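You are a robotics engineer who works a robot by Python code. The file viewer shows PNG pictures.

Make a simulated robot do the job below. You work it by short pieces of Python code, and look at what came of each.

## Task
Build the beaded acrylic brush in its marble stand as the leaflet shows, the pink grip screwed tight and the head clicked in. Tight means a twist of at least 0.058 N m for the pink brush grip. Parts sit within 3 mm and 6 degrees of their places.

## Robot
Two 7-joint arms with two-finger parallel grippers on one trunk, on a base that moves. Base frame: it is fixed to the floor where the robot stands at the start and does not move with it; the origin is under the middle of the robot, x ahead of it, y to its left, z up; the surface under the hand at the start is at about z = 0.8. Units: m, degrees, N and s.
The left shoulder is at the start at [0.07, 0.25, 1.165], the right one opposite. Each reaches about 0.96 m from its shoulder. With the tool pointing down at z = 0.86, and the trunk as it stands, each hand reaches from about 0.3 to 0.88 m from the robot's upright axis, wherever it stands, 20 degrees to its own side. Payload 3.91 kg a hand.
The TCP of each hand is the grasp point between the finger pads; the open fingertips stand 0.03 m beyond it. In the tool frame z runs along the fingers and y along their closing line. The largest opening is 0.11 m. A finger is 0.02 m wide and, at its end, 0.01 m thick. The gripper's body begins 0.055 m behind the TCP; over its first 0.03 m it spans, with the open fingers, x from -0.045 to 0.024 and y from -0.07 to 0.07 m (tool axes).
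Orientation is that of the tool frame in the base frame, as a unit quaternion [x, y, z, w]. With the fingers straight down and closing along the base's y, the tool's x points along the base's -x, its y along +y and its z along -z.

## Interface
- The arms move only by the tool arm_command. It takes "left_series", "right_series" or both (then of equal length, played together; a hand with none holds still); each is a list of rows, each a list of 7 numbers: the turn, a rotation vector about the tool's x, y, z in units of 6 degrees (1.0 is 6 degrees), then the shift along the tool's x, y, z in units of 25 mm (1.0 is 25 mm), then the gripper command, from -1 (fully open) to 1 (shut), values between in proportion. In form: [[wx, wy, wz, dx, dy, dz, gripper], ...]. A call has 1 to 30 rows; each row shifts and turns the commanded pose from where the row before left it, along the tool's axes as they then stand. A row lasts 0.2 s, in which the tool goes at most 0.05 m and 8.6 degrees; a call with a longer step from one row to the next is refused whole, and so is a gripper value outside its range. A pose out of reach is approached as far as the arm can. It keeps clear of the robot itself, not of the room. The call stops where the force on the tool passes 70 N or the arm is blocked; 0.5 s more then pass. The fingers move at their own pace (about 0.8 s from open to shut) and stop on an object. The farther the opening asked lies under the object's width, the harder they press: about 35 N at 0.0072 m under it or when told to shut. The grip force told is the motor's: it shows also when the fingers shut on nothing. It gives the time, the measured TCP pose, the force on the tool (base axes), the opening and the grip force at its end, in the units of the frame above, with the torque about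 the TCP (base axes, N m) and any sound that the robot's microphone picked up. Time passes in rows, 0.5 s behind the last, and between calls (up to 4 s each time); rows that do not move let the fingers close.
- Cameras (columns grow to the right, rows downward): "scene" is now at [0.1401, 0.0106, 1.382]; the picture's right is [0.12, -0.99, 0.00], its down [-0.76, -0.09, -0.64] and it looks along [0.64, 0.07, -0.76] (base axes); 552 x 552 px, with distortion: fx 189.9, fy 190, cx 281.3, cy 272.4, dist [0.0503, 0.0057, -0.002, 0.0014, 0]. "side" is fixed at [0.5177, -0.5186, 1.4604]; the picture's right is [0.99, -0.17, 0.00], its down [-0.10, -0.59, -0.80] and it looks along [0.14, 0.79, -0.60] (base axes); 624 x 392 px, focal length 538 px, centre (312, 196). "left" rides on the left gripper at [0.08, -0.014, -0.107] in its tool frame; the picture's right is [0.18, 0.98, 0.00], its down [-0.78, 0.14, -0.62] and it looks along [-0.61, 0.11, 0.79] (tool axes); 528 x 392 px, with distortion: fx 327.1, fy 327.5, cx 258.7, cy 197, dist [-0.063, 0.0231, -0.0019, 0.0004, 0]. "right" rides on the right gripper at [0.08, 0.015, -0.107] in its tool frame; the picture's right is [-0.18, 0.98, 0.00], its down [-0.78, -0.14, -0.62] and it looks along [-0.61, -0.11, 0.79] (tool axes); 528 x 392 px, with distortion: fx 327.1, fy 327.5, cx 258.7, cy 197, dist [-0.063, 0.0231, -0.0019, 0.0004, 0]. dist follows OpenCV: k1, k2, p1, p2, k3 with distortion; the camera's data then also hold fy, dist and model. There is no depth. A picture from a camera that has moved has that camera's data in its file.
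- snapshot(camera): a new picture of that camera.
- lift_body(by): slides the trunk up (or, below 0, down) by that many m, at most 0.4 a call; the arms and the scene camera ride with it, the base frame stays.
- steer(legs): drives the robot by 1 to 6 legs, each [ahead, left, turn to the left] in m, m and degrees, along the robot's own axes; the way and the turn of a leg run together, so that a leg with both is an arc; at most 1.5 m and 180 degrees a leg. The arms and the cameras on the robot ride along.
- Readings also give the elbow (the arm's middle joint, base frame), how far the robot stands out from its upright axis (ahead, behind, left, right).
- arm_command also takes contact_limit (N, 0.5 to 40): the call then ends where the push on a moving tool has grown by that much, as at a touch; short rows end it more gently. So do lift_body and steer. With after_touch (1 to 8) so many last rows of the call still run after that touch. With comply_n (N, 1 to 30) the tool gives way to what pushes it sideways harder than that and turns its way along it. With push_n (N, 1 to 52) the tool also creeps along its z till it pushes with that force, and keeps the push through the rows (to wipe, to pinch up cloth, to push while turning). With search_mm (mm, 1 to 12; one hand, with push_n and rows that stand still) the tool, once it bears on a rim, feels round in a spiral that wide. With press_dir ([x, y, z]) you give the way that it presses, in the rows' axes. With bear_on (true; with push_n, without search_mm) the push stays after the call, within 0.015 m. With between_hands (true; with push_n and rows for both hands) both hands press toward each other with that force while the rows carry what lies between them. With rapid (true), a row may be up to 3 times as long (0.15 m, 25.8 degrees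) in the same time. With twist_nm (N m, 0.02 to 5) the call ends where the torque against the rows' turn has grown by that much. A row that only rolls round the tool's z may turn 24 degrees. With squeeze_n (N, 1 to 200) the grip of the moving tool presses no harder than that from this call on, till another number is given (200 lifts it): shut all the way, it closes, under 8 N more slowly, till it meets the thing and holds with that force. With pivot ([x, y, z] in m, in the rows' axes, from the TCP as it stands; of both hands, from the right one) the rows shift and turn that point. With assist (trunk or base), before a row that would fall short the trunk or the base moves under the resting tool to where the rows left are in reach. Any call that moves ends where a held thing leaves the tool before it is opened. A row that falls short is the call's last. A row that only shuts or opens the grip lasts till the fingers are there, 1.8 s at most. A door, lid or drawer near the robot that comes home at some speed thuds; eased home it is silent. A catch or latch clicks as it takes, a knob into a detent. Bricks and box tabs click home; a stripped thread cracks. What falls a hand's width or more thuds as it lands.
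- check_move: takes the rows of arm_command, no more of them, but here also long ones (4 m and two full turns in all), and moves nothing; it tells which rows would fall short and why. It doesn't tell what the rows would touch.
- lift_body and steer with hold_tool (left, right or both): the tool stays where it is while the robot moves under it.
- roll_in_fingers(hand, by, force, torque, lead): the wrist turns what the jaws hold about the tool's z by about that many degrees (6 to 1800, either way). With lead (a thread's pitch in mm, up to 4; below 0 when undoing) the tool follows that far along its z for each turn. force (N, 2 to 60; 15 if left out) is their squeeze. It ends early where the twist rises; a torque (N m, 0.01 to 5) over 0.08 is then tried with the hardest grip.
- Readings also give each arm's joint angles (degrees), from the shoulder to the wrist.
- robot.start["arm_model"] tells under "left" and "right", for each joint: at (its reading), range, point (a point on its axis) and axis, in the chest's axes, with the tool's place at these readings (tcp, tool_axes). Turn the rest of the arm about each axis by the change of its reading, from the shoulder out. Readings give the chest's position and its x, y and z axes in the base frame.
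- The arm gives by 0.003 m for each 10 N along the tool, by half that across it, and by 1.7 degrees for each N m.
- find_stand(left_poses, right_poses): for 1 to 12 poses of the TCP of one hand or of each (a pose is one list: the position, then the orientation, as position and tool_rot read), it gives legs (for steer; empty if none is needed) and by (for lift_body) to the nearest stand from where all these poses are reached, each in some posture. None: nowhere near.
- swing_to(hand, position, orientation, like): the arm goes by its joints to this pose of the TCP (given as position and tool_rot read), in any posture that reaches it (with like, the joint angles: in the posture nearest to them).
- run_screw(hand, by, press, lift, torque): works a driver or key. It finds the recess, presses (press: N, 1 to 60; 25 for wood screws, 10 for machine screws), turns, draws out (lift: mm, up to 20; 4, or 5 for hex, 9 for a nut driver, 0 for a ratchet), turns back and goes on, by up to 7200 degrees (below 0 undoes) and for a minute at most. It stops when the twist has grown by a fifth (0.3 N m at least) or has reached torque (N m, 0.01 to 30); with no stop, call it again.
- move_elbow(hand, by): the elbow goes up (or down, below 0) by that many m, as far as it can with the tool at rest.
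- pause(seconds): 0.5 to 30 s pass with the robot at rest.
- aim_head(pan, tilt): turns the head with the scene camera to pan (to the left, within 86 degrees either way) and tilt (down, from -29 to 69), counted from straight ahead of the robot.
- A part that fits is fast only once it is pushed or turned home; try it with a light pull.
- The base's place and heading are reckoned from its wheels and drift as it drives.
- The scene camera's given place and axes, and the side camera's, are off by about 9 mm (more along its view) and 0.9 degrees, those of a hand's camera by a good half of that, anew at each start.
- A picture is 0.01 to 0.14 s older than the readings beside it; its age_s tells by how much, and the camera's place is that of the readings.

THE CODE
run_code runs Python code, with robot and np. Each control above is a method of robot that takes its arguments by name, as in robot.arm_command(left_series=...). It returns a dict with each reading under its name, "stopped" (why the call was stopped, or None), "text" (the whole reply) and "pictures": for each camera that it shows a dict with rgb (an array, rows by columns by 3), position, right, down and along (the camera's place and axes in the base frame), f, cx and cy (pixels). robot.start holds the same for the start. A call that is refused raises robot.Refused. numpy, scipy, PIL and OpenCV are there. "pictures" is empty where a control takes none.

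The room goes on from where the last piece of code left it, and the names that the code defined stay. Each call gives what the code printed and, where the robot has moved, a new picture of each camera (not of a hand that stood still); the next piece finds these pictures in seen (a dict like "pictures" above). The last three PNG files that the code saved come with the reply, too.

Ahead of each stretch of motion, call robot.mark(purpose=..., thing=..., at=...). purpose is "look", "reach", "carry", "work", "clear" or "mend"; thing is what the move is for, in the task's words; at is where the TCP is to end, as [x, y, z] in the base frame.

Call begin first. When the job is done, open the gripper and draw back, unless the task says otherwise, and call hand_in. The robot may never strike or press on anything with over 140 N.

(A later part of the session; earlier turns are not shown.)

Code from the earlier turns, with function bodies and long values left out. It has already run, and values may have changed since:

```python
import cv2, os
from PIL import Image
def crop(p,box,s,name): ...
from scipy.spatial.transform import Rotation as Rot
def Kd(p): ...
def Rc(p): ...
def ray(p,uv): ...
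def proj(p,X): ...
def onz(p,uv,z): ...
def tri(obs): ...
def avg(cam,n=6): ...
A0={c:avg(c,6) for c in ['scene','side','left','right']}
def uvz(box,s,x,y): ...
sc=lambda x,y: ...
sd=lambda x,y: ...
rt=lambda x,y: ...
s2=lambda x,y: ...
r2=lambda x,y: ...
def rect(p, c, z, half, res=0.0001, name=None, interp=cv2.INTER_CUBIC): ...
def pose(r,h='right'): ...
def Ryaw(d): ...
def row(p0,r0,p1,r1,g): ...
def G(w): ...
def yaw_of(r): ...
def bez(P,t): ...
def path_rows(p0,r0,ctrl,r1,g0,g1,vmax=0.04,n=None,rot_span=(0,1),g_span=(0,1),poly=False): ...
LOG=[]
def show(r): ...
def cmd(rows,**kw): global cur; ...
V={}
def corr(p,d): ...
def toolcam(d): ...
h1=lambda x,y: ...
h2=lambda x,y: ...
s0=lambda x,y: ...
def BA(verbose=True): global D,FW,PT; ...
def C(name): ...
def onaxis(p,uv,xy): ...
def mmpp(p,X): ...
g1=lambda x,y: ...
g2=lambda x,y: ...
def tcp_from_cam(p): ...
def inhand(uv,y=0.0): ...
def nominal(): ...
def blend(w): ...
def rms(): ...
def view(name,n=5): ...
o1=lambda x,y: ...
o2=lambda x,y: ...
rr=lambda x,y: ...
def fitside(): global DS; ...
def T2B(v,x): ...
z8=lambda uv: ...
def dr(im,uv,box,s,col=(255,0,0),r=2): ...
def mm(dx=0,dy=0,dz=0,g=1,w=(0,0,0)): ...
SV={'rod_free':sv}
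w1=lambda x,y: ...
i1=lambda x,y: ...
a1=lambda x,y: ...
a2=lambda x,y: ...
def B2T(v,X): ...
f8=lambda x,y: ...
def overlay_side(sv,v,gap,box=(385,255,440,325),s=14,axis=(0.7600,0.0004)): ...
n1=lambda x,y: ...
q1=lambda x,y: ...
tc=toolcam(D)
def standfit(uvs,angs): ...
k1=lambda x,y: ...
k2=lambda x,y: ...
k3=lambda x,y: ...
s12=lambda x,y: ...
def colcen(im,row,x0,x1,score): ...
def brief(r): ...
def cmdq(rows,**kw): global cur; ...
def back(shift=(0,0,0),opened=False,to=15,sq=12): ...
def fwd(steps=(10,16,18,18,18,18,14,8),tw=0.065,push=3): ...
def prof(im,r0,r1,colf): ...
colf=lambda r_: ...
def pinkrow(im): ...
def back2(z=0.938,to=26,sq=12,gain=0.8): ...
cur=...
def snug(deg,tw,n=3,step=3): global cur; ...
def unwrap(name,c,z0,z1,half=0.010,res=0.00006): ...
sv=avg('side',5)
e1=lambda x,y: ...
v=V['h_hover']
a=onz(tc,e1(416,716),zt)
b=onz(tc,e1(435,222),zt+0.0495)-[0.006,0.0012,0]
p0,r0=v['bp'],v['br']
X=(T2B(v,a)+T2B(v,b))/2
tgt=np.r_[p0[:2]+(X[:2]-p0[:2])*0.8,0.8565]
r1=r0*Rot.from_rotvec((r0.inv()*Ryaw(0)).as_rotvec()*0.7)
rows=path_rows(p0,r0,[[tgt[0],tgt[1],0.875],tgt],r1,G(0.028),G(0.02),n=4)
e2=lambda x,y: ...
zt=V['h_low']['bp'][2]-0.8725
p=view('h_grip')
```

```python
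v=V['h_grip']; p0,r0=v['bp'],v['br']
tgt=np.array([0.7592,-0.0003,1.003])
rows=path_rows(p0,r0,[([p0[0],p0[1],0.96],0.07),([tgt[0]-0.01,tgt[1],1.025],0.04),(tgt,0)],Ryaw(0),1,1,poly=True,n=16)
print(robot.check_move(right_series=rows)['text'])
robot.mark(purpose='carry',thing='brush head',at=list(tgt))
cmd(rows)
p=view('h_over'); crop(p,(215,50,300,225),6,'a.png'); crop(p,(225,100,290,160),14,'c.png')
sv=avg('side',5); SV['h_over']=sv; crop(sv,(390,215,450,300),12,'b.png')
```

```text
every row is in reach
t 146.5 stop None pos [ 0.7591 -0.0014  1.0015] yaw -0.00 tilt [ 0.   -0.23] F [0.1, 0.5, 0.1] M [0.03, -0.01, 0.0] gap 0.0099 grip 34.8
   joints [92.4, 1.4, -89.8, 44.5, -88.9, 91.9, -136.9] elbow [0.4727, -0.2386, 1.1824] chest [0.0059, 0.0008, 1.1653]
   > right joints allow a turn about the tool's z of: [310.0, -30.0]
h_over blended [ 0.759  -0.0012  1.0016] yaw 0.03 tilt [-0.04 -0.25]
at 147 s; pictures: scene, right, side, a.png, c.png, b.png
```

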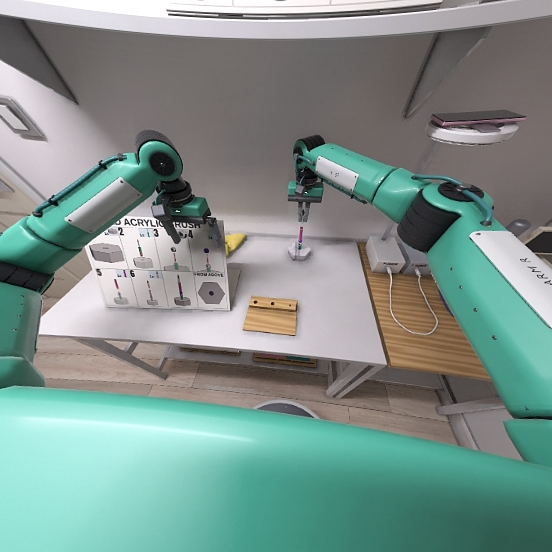

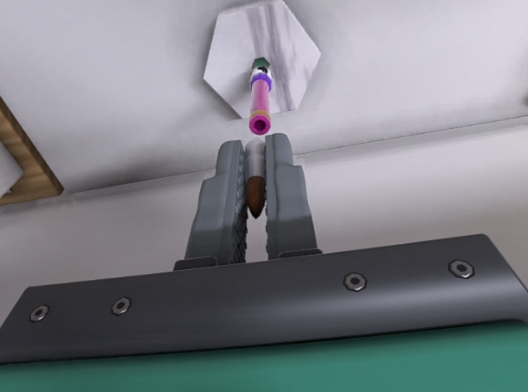

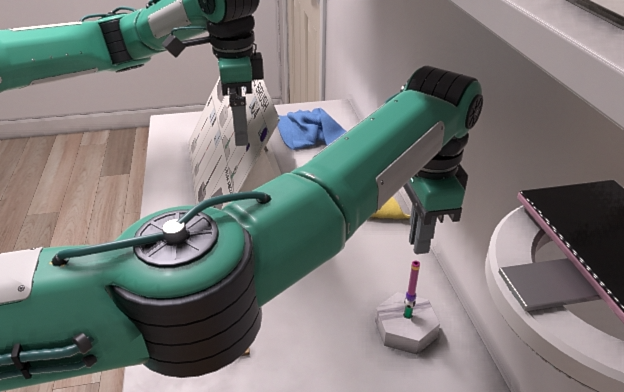

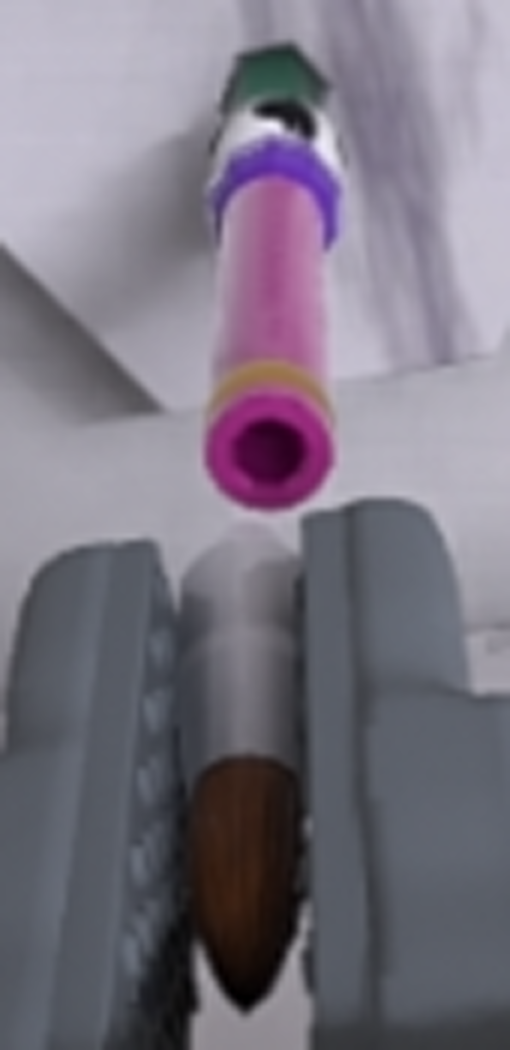

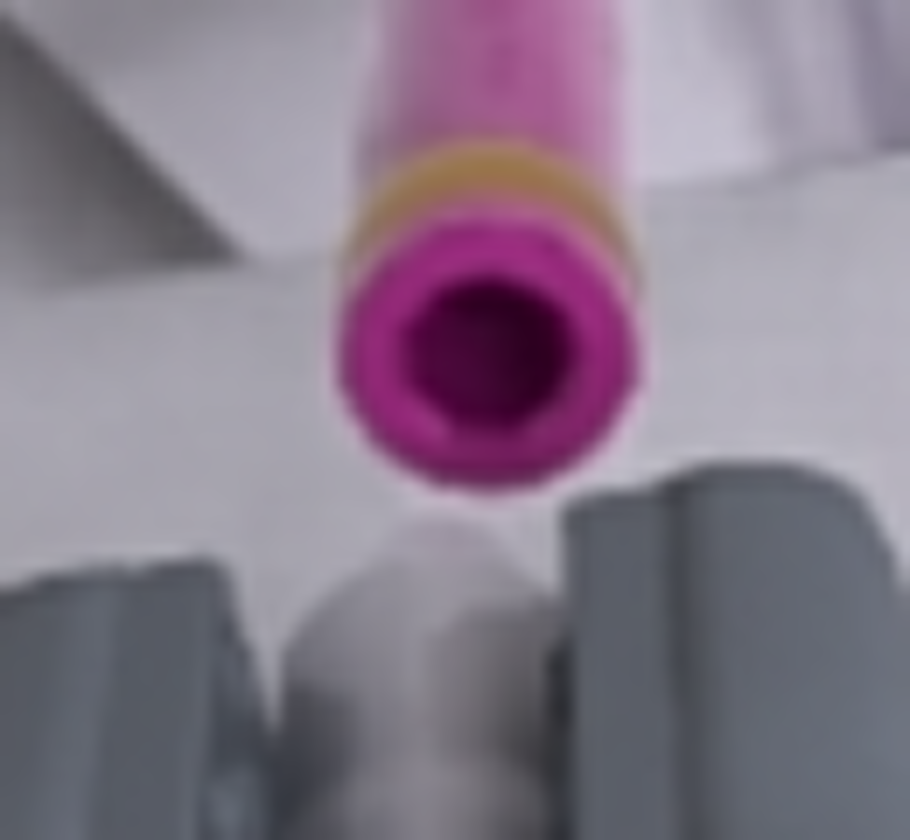

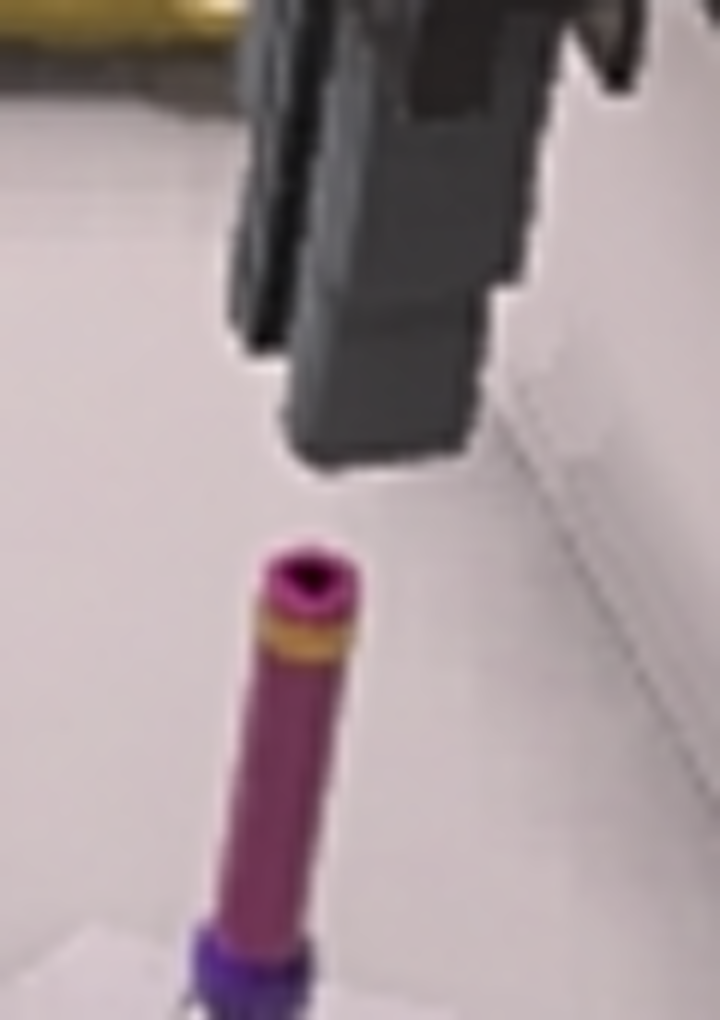

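```python
e3=lambda x,y:uvz((225,100),14,x,y); e4=lambda x,y:uvz((215,50),6,x,y)
v=V['h_over']; zt=v['bp'][2]-0.9385
for dz in (-0.0007,0,0.0007): a=onz(tc,e3(489,355),zt+dz); print(dz,a,T2B(v,a))
print('base of pink',onz(tc,e4(277,175),zt+0.0594)-[0.006,0.0012,0])
print('head tip',onz(tc,e4(245,1012),-0.0152),'ferrule bottom',onz(tc,e3(432,548),0.0343)-[0.006,0.0012,0])
for z in (0.041,0.043,0.045): print(z,'peg edge',onz(tc,e3(440,518),z))
cs=corr(sv,DS)
print('tri',tri([(C('h_over'),e3(489,355)),(cs,uvz((390,215),12,311,576))]))
Image.fromarray(overlay_side(sv,v,0.0099,box=(390,215,450,300),s=12,axis=T2B(v,onz(tc,e3(489,355),zt))[:2])).save('b.png')
```

```text
-0.0007 [-0.0006  0.0013  0.0624] [ 0.7595 -0.0002  0.9392]
0 [-0.0009  0.0012  0.0631] [ 0.7599 -0.0002  0.9385]
0.0007 [-0.0012  0.0012  0.0638] [ 0.7602 -0.0003  0.9378]
base of pink [-0.0013  0.0019  0.1225]
head tip [ 0.0003  0.     -0.0152] ferrule bottom [ 0.0003 -0.0006  0.0343]
0.041 peg edge [0.0038 0.0004 0.041 ]
0.043 peg edge [0.0028 0.0001 0.043 ]
0.045 peg edge [ 0.0018 -0.0001  0.045 ]
tri (array([0.7585, 0.0002, 0.9419]), [0.0003, 0.0003])
at 147 s; pictures: b.png
```

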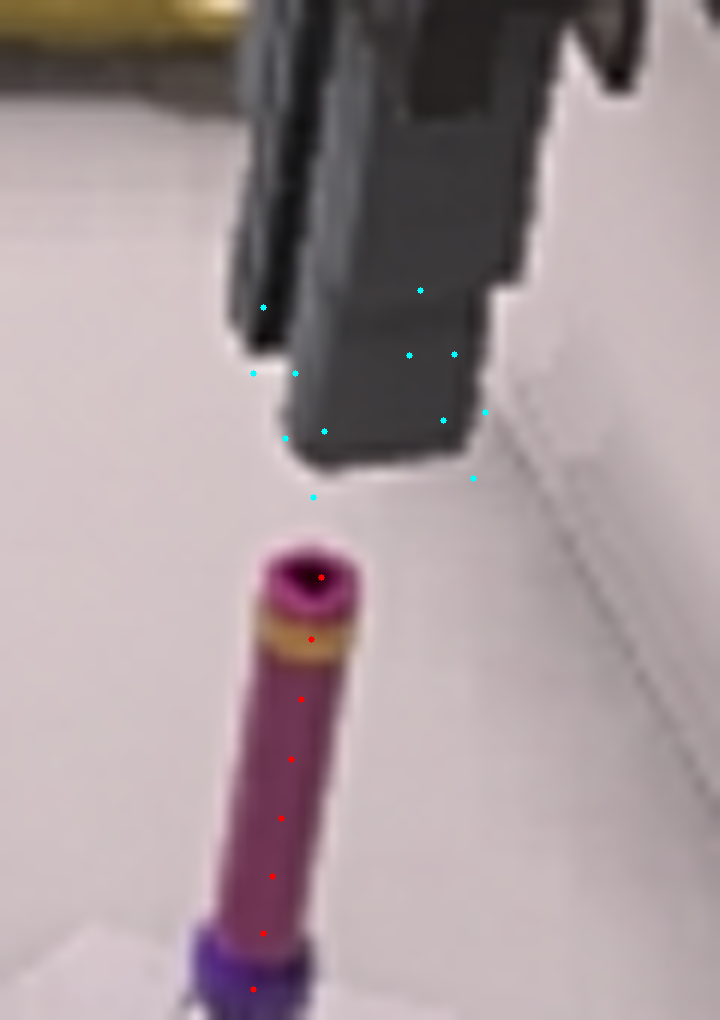

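```python
robot.mark(purpose='carry',thing='brush head',at=[0.7597,0.0002,0.973])
cmd([mm(-0.3,0.6,4),mm(-0.3,0.7,7),mm(0,0,5)])
p=view('h_near'); crop(p,(215,50,300,225),6,'a.png'); crop(p,(225,100,290,160),14,'c.png')
sv=avg('side',5); SV['h_near']=sv
Image.fromarray(overlay_side(sv,p,0.0099,box=(390,215,450,300),s=12,axis=(0.7599,-0.0002))).save('b.png')
```

```text
t 147.6 stop None pos [ 0.7613 -0.0001  0.9872] yaw -0.11 tilt [-0.   -0.23] F [1.2, 0.5, -0.5] M [0.0, -0.01, -0.01] gap 0.0099 grip 35.2
   joints [91.3, 1.0, -90.2, 43.7, -89.3, 90.8, -137.2] elbow [0.4705, -0.2384, 1.1778] chest [0.0059, 0.0008, 1.1653]
   > right joints allow a turn about the tool's z of: [310.0, -30.0]
h_near blended [ 0.7612 -0.0001  0.9873] yaw -0.10 tilt [-0.01 -0.23]
at 148 s; pictures: scene, right, side, a.png, c.png, b.png
```

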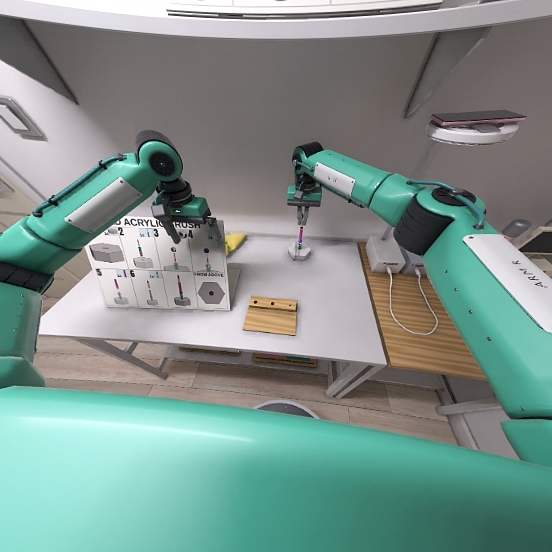

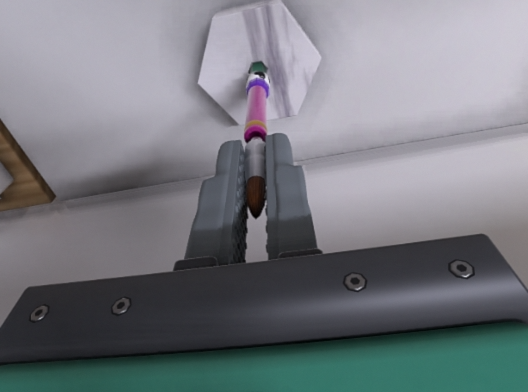

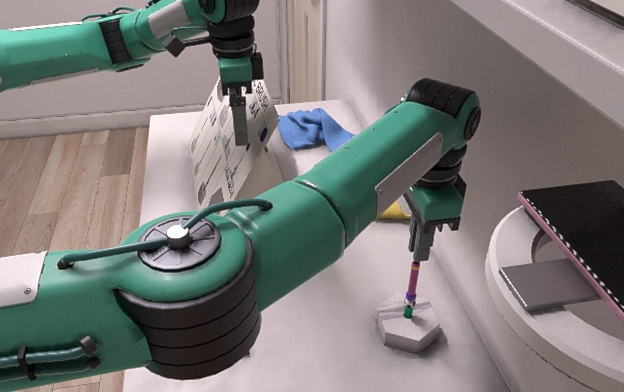

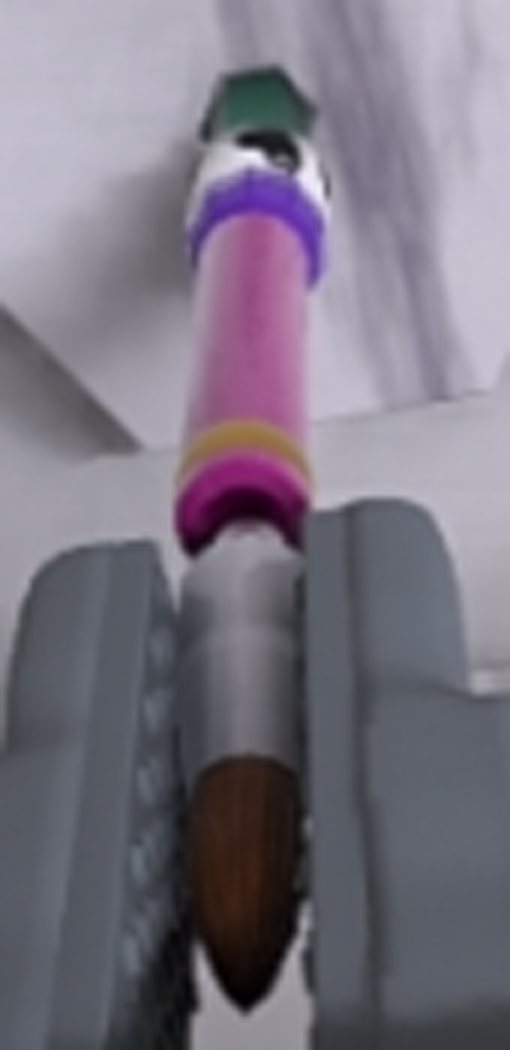

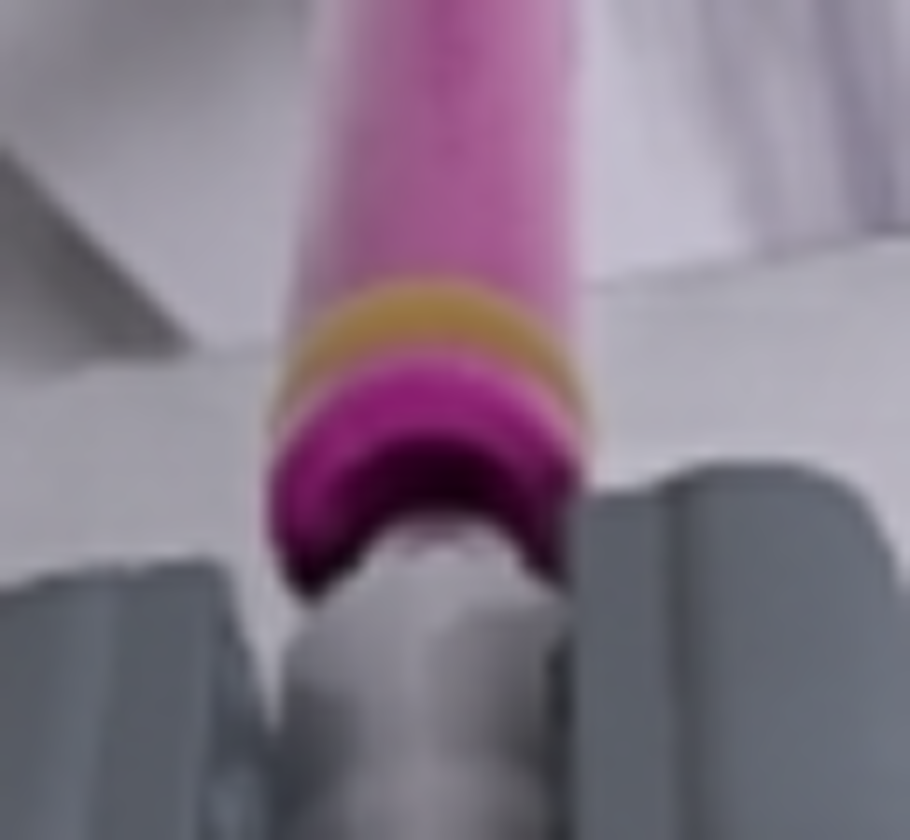

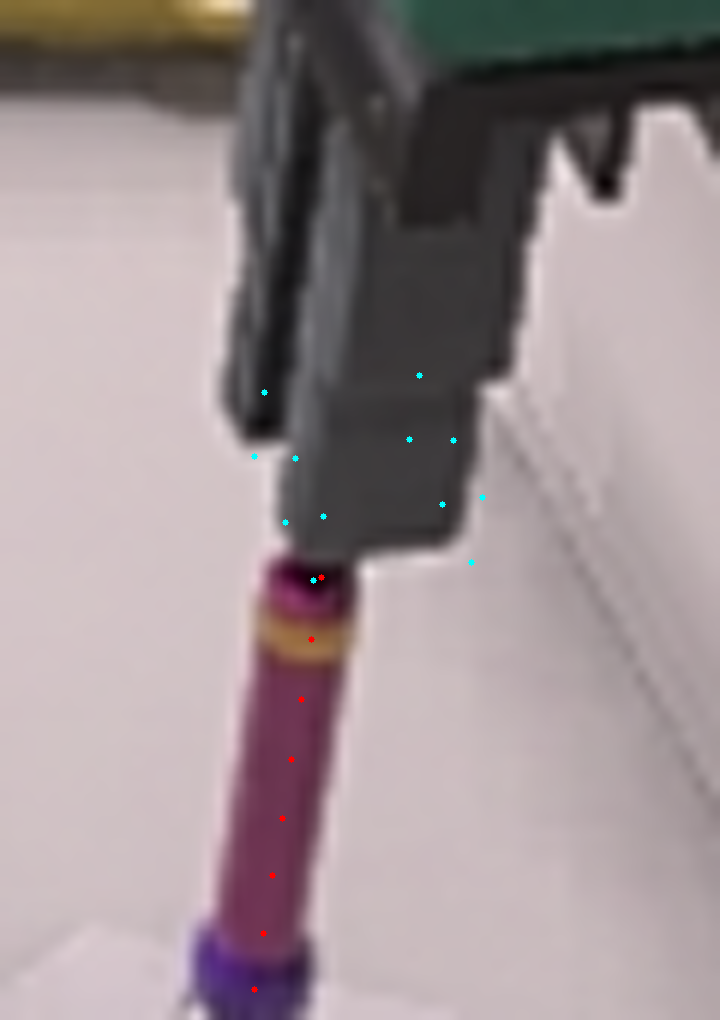

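```python
for z in (0.0471,0.048,0.0488): print(z,'socket',onz(tc,e3(429,515),z),'band',onz(tc,e3(433,279),z+0.0055),'base',onz(tc,e4(255,211),z+0.0594)-[0.006,0.0012,0])
print('before band',onz(tc,e3(492,141),0.0631+0.0055))
# descent from the side picture: shift of the near finger between the two pictures
a=SV['h_over']['rgb'][225:257,410:435].astype(np.float32).mean(2); B=SV['h_near']['rgb'].astype(np.float32).mean(2)
best=min(((np.mean((cv2.getRectSubPix(B,(25,32),(422+dx,240.5+dy))-a)[:29]**2),dx,dy) for dx in np.arange(-2,1,0.05) for dy in np.arange(6,9,0.05)))
X0=T2B(V['h_over'],[0,-0.01,0.02]); u0=proj(cs,X0); print(best)
J=np.array([(proj(cs,X0+np.eye(3)[i]*0.001)-u0) for i in range(3)]).T; print(J)
dyy=1.5; print('dx,dz mm',np.linalg.solve(J[:,[0,2]],np.array(best[1:])-J[:,1]*dyy))
```

```text
0.0471 socket [ 0.0009 -0.0007  0.0471] band [0.0075 0.0007 0.0526] base [ 0.0006 -0.0002  0.1065]
0.048 socket [ 0.0004 -0.0008  0.048 ] band [0.0071 0.0006 0.0535] base [ 0.0003 -0.0003  0.1074]
0.0488 socket [-0.     -0.0009  0.0488] band [0.0068 0.0005 0.0543] base [-0.     -0.0004  0.1082]
before band [0.0056 0.0025 0.0686]
(np.float32(146.6717), np.float64(-0.5999999999999988), np.float64(7.449999999999995))
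[[ 0.7025 -0.2442  0.0928]
 [-0.0805 -0.4826 -0.5523]]
dx,dz mm [  1.6549 -15.0407]
at 148 s; pictures: none, as the robot has not moved
```

```python
cmd([mm(0.1,-0.1,2)]+[mm(0,0,1.5)]*10,contact_limit=5)
p=view('h_touch'); crop(p,(215,50,300,225),6,'a.png'); crop(p,(225,100,290,160),14,'c.png')
```

```text
t 149.6 stop stopped in row 8 (right hand): the force on the tool changed by as much as was asked; the commanded pose now lies on the row's line, as far along as the tool got pos [0.7599 0.0007 0.9807] yaw -0.00 tilt [ 0.   -0.23] F [0.3, 0.2, -0.9] M [-0.01, -0.01, 0.01] gap 0.0099 grip 35.0
   joints [90.8, 1.0, -90.4, 43.8, -89.6, 90.2, -137.1] elbow [0.4674, -0.2347, 1.1701] chest [0.0059, 0.0008, 1.1653]
   > right joints allow a turn about the tool's z of: [310.0, -30.0]
   > stopped in row 8 (right hand): the force on the tool changed by as much as was asked; the commanded pose now lies on the row's line, as far along as the tool got
h_touch blended [0.7601 0.0011 0.9805] yaw -0.02 tilt [ 0.01 -0.24]
at 150 s; pictures: scene, right, side, a.png, c.png
```

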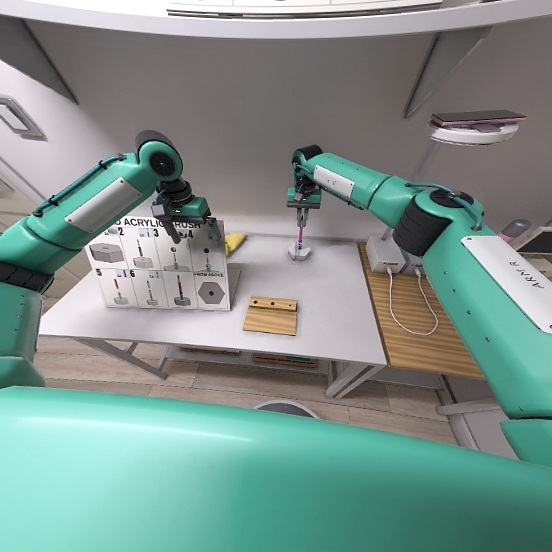

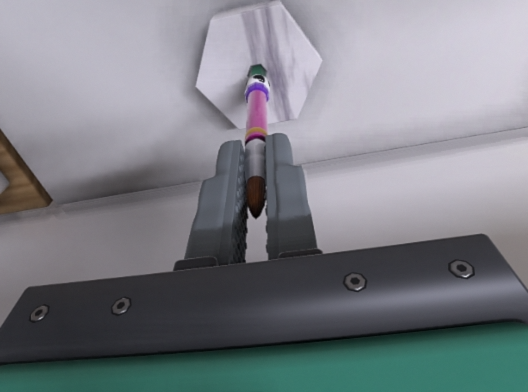

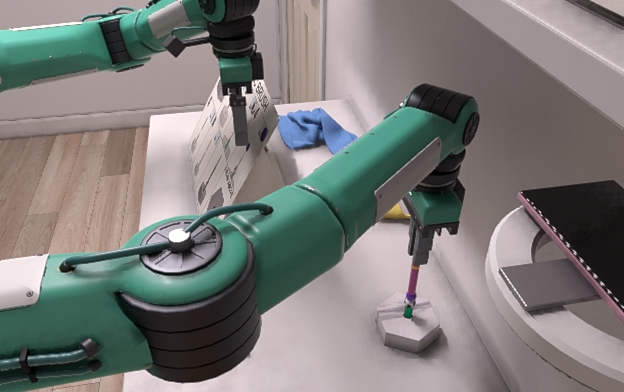

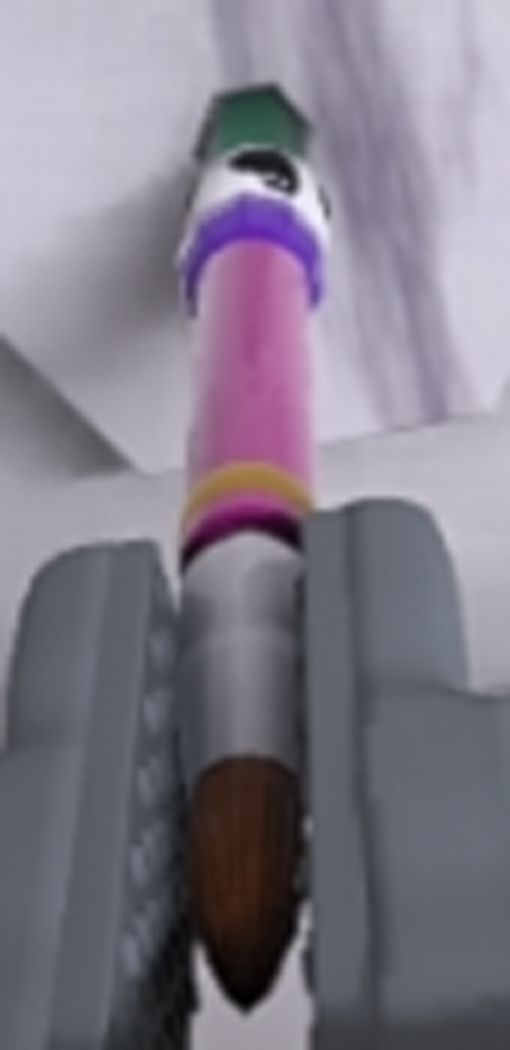

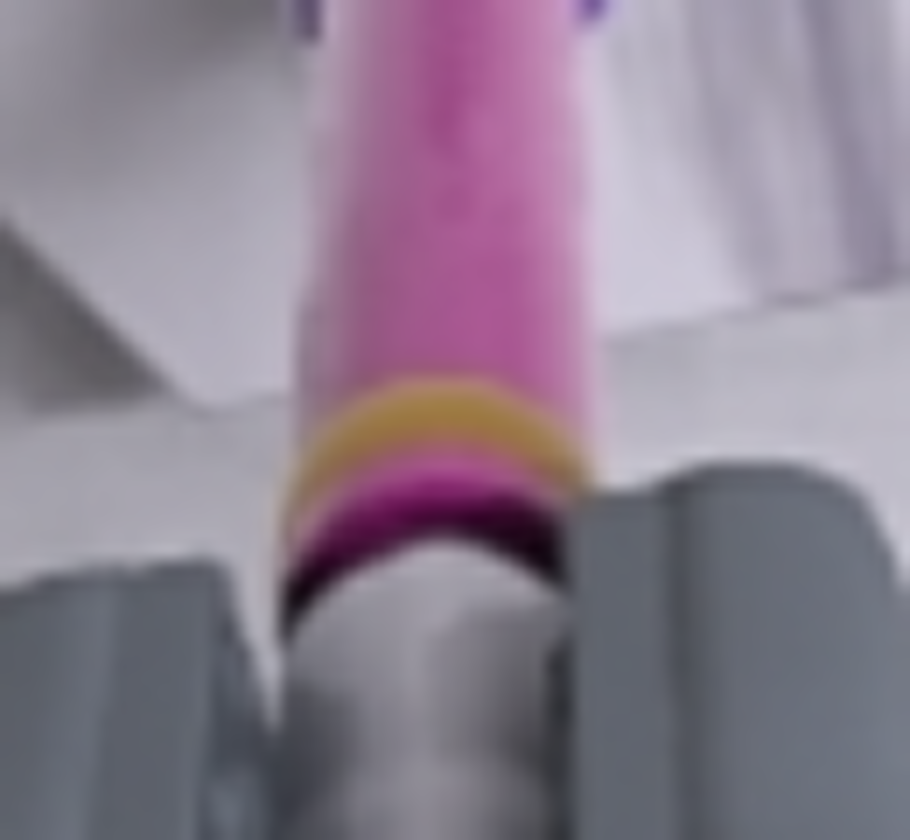

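```python
robot.mark(purpose='work',thing='brush head',at=[0.760,0.0005,0.973])
cmd([mm()]*7,push_n=18)
p=view('h_press'); crop(p,(215,50,300,225),6,'a.png'); crop(p,(225,100,290,160),14,'c.png')
```

```text
t 151.3 stop None pos [0.7597 0.0013 0.975 ] yaw -0.12 tilt [ 0.34 -0.34] F [-0.3, -0.5, 18.2] M [0.01, 0.05, -0.03] gap 0.0099 grip 34.9
   joints [90.2, 0.9, -90.6, 43.6, -89.9, 89.5, -137.3] elbow [0.4715, -0.2387, 1.1659] chest [0.0037, 0.0026, 1.1674]
   > right joints allow a turn about the tool's z of: [310.0, -30.0]
   > heard: snap
h_press blended [0.7594 0.0012 0.9744] yaw -0.13 tilt [ 0.34 -0.32]
at 151 s; pictures: scene, right, side, a.png, c.png
```

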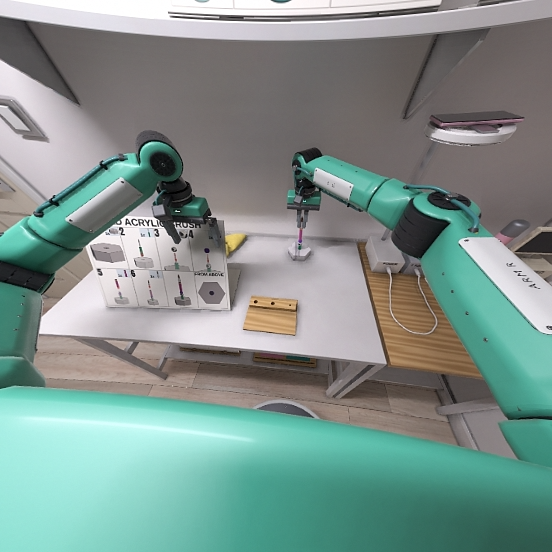

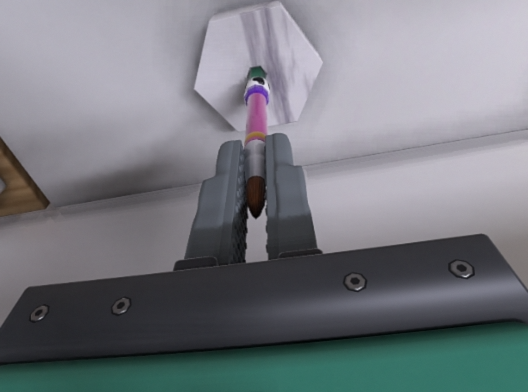

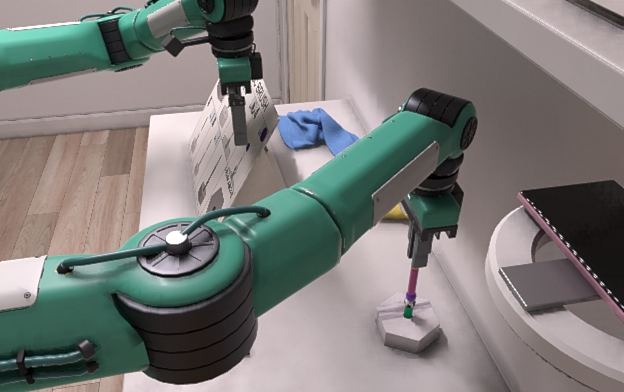

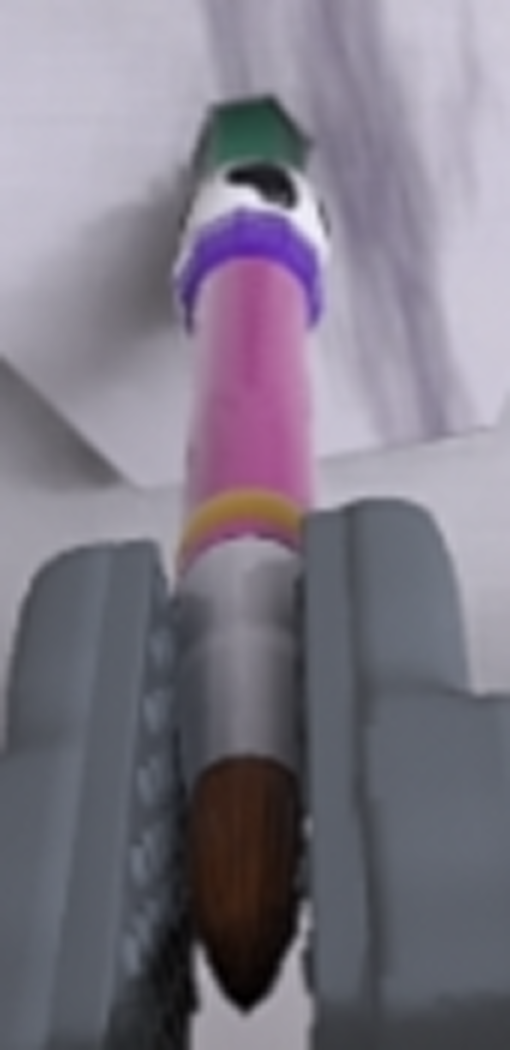

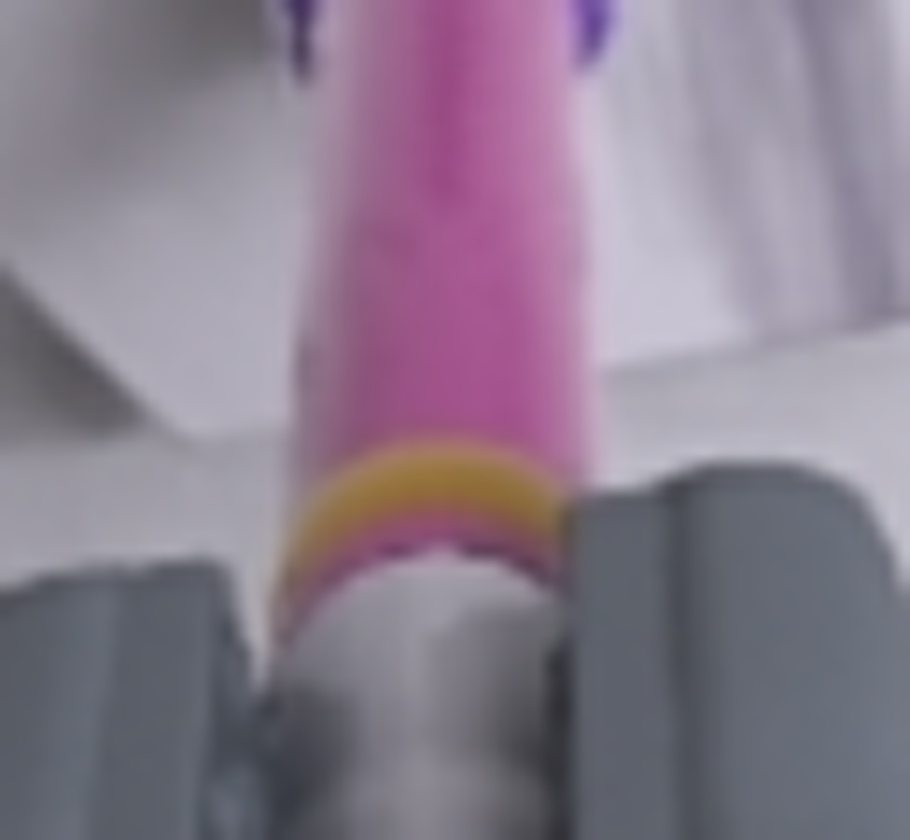

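```python
def onx(uv,x):
    o,vv=ray(tc,uv); return o+vv*(x-o[0])/vv[0]
print('band/top spacing when free:',onx(e3(492,141),0.0056),onx(e3(490,222),0.0056-0.0004))
print('band now',onx(e3(441,441),0.0069),'touch',onx(e3(441,378),0.0069),'ferrule edge',onx(e3(432,551),0.0064))
print('hole edge of stand: touch/press',[onx(e4(*u),0.0062)[2] for u in [(247,89),(243,101)]])
Image.fromarray(np.hstack([cv2.resize(np.ascontiguousarray(im[255:325,398:428]),None,fx=12,fy=12,interpolation=cv2.INTER_CUBIC) for im in (SV['k_free']['rgb'],avg('side',4)['rgb'])])).save('a.png')
```

```text
band/top spacing when free: [0.0056 0.0025 0.0686] [0.0052 0.0024 0.0619]
band now [0.0069 0.001  0.0408] touch [0.0069 0.0009 0.0457] ferrule edge [0.0064 0.0006 0.0338]
hole edge of stand: touch/press [np.float64(0.15292003999907733), np.float64(0.14815060077477338)]
at 151 s; pictures: a.png
```

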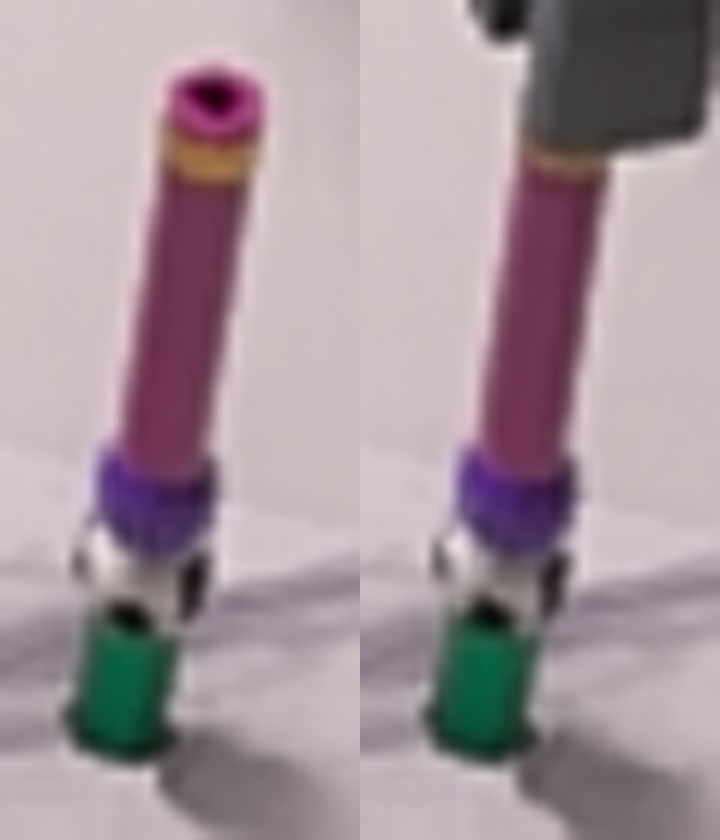

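```python
tgt=np.array([0.60,-0.06,1.05])
robot.mark(purpose='clear',thing='beaded acrylic brush',at=list(tgt))
cmd([mm(0,0,-4.2),mm(g=G(0.04))])
p=view('h_free',3); crop(p,(205,50,310,230),6,'a.png')
p0,r0=p['bp'],p['br']
rows=path_rows(p0,r0,[[0.755,0.001,1.035],[0.69,0.0,1.05],tgt],Ryaw(0),G(0.04),-1,n=9,g_span=(0.3,1))
print(robot.check_move(right_series=rows)['text'])
cmd(rows)
sv=avg('side',6); SV['end']=sv; crop(sv,(365,220,460,360),8,'b.png')
sc_=avg('scene',6); crop(sc_,(270,200,335,270),14,'c.png')
```

```text
t 152.3 stop None pos [0.76   0.0019 0.9697] yaw -0.11 tilt [-0.23 -0.34] F [-0.1, -0.2, 0.3] M [0.03, 0.0, -0.03] gap 0.0396 grip 0.0
   joints [90.0, 1.0, -90.7, 43.9, -89.8, 89.6, -137.1] elbow [0.4708, -0.2368, 1.165] chest [0.0041, 0.0019, 1.167]
   > right joints allow a turn about the tool's z of: [310.0, -30.0]
h_free blended [0.7601 0.0013 0.9696] yaw -0.06 tilt [-0.22 -0.35]
every row is in reach
t 154.4 stop None pos [ 0.5979 -0.0613  1.0502] yaw -0.00 tilt [0.11 0.  ] F [0.0, -0.2, -0.4] M [-0.01, 0.0, 0.0] gap 0.1098 grip 0.0
   joints [95.5, 24.4, -86.4, 92.7, -84.9, 95.4, -111.3] elbow [0.4408, -0.3963, 1.2033] chest [0.0041, 0.0012, 1.167]
   > right joints allow a turn about the tool's z of: [310.0, -60.0]
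at 154 s; pictures: scene, right, side, a.png, b.png, c.png
```

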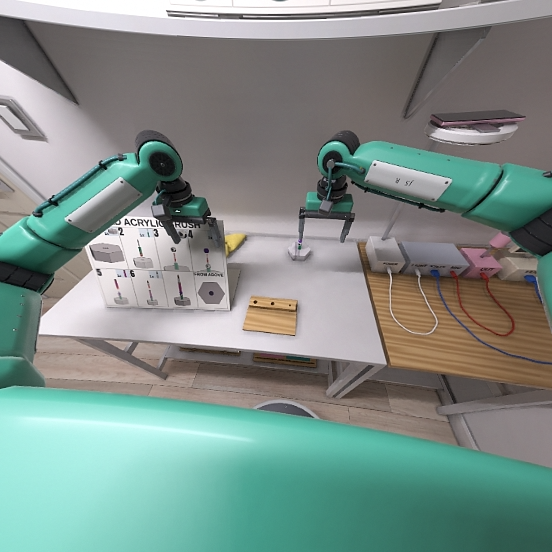

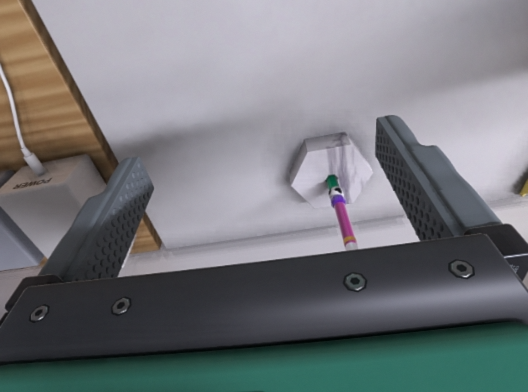

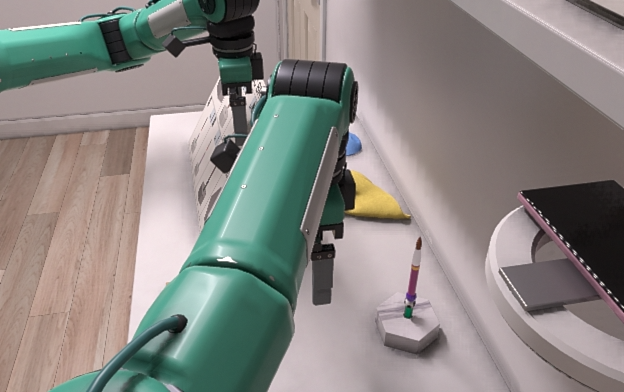

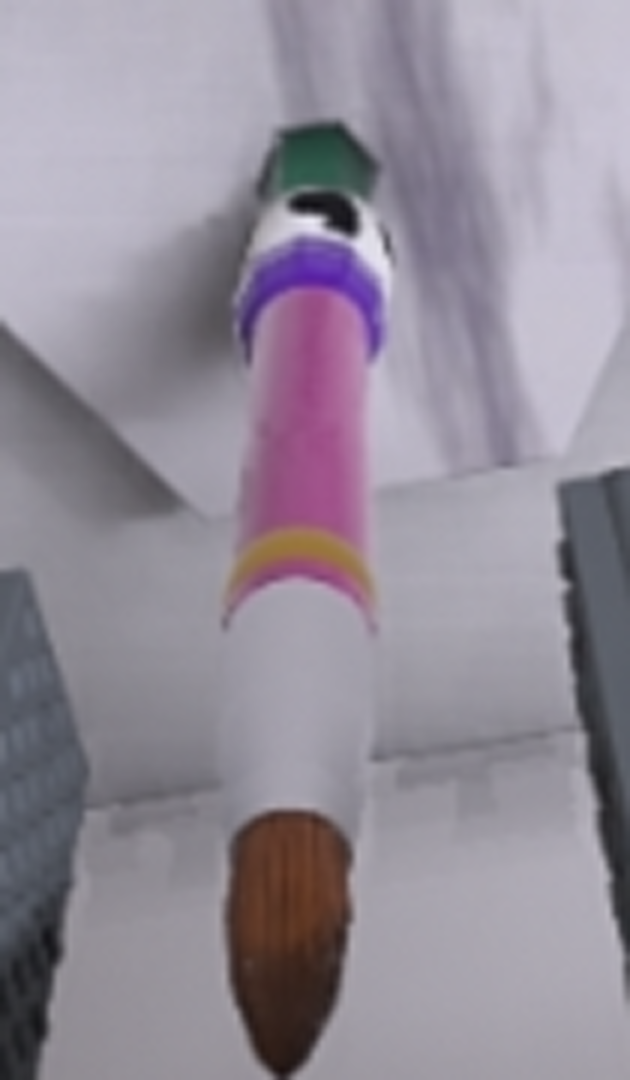

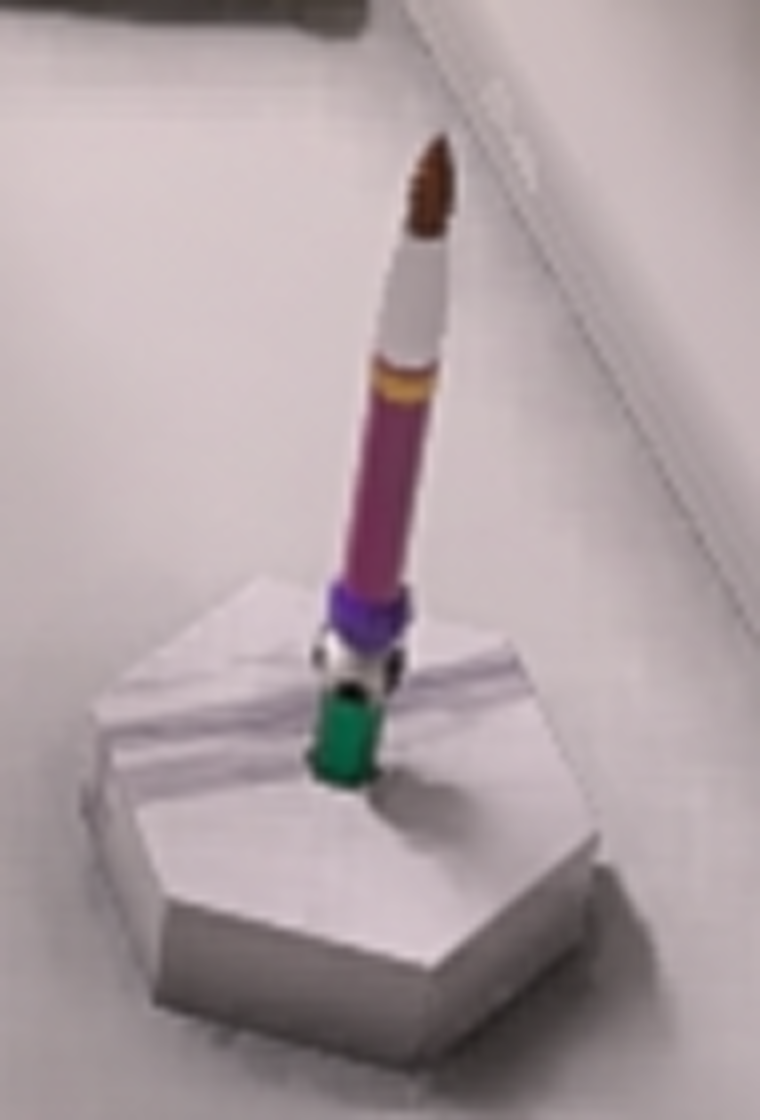

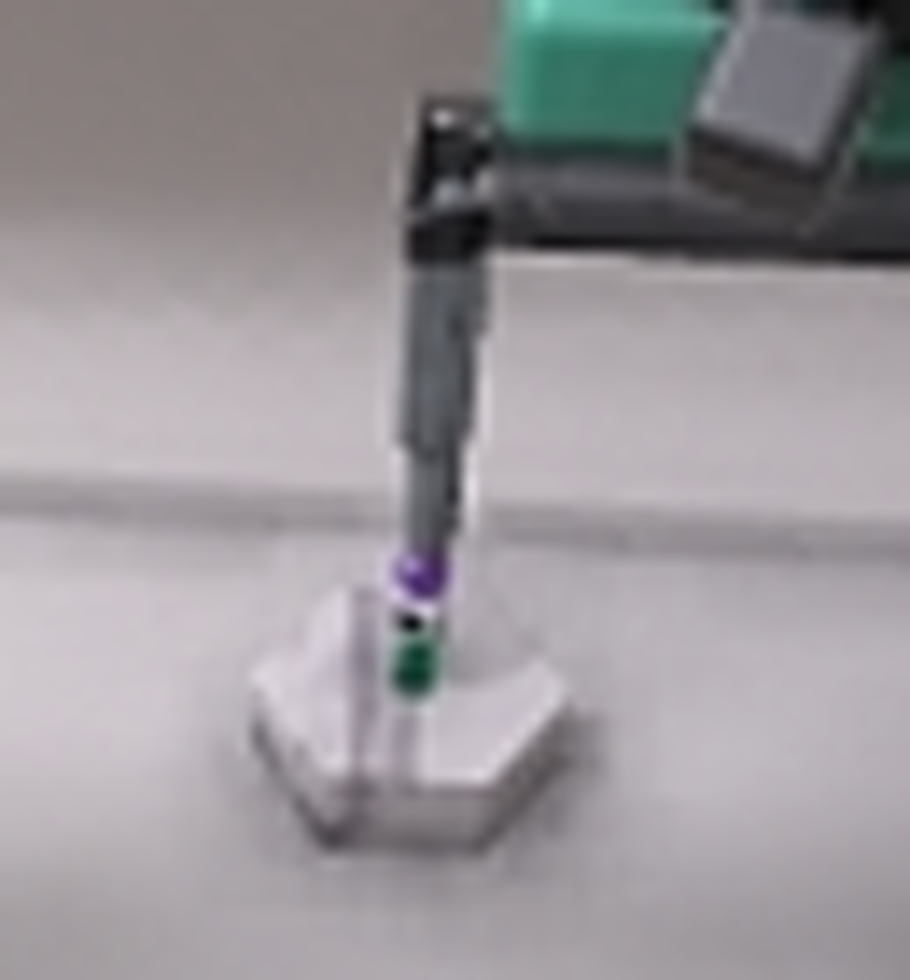

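```python
print([ (r['clock'],r['heard']) for r in LOG if 'heard' in r])
p=view('end',4); cs=corr(SV['end'],DS); f=lambda x,y:uvz((365,220),8,x,y)
tip,e=tri([(cs,f(443,132)),(C('h_free'),uvz((205,50),6,283,1080))]); base=np.array([0.7598,0.0002,0.831])
print(tip,e,'lean deg',np.degrees(np.arctan2(np.linalg.norm((tip-base)[:2]),tip[2]-base[2])))
Image.fromarray(np.vstack([np.hstack([cv2.resize(np.ascontiguousarray(im[195:345,70:552]),None,fx=2.5,fy=2.5,interpolation=cv2.INTER_CUBIC)]) for im in (A0['scene']['rgb'],sc_['rgb'])])).save('a.png')
crop(p,(280,120,390,260),7,'b.png')
```

```text
[(151.3, 'snap')]
end blended [ 0.5978 -0.0616  1.0497] yaw -0.04 tilt [ 0.13 -0.01]
[0.7592 0.0004 0.9911] [0.0, 0.0] lean deg 0.23692922348031387
at 154 s; pictures: a.png, b.png
```

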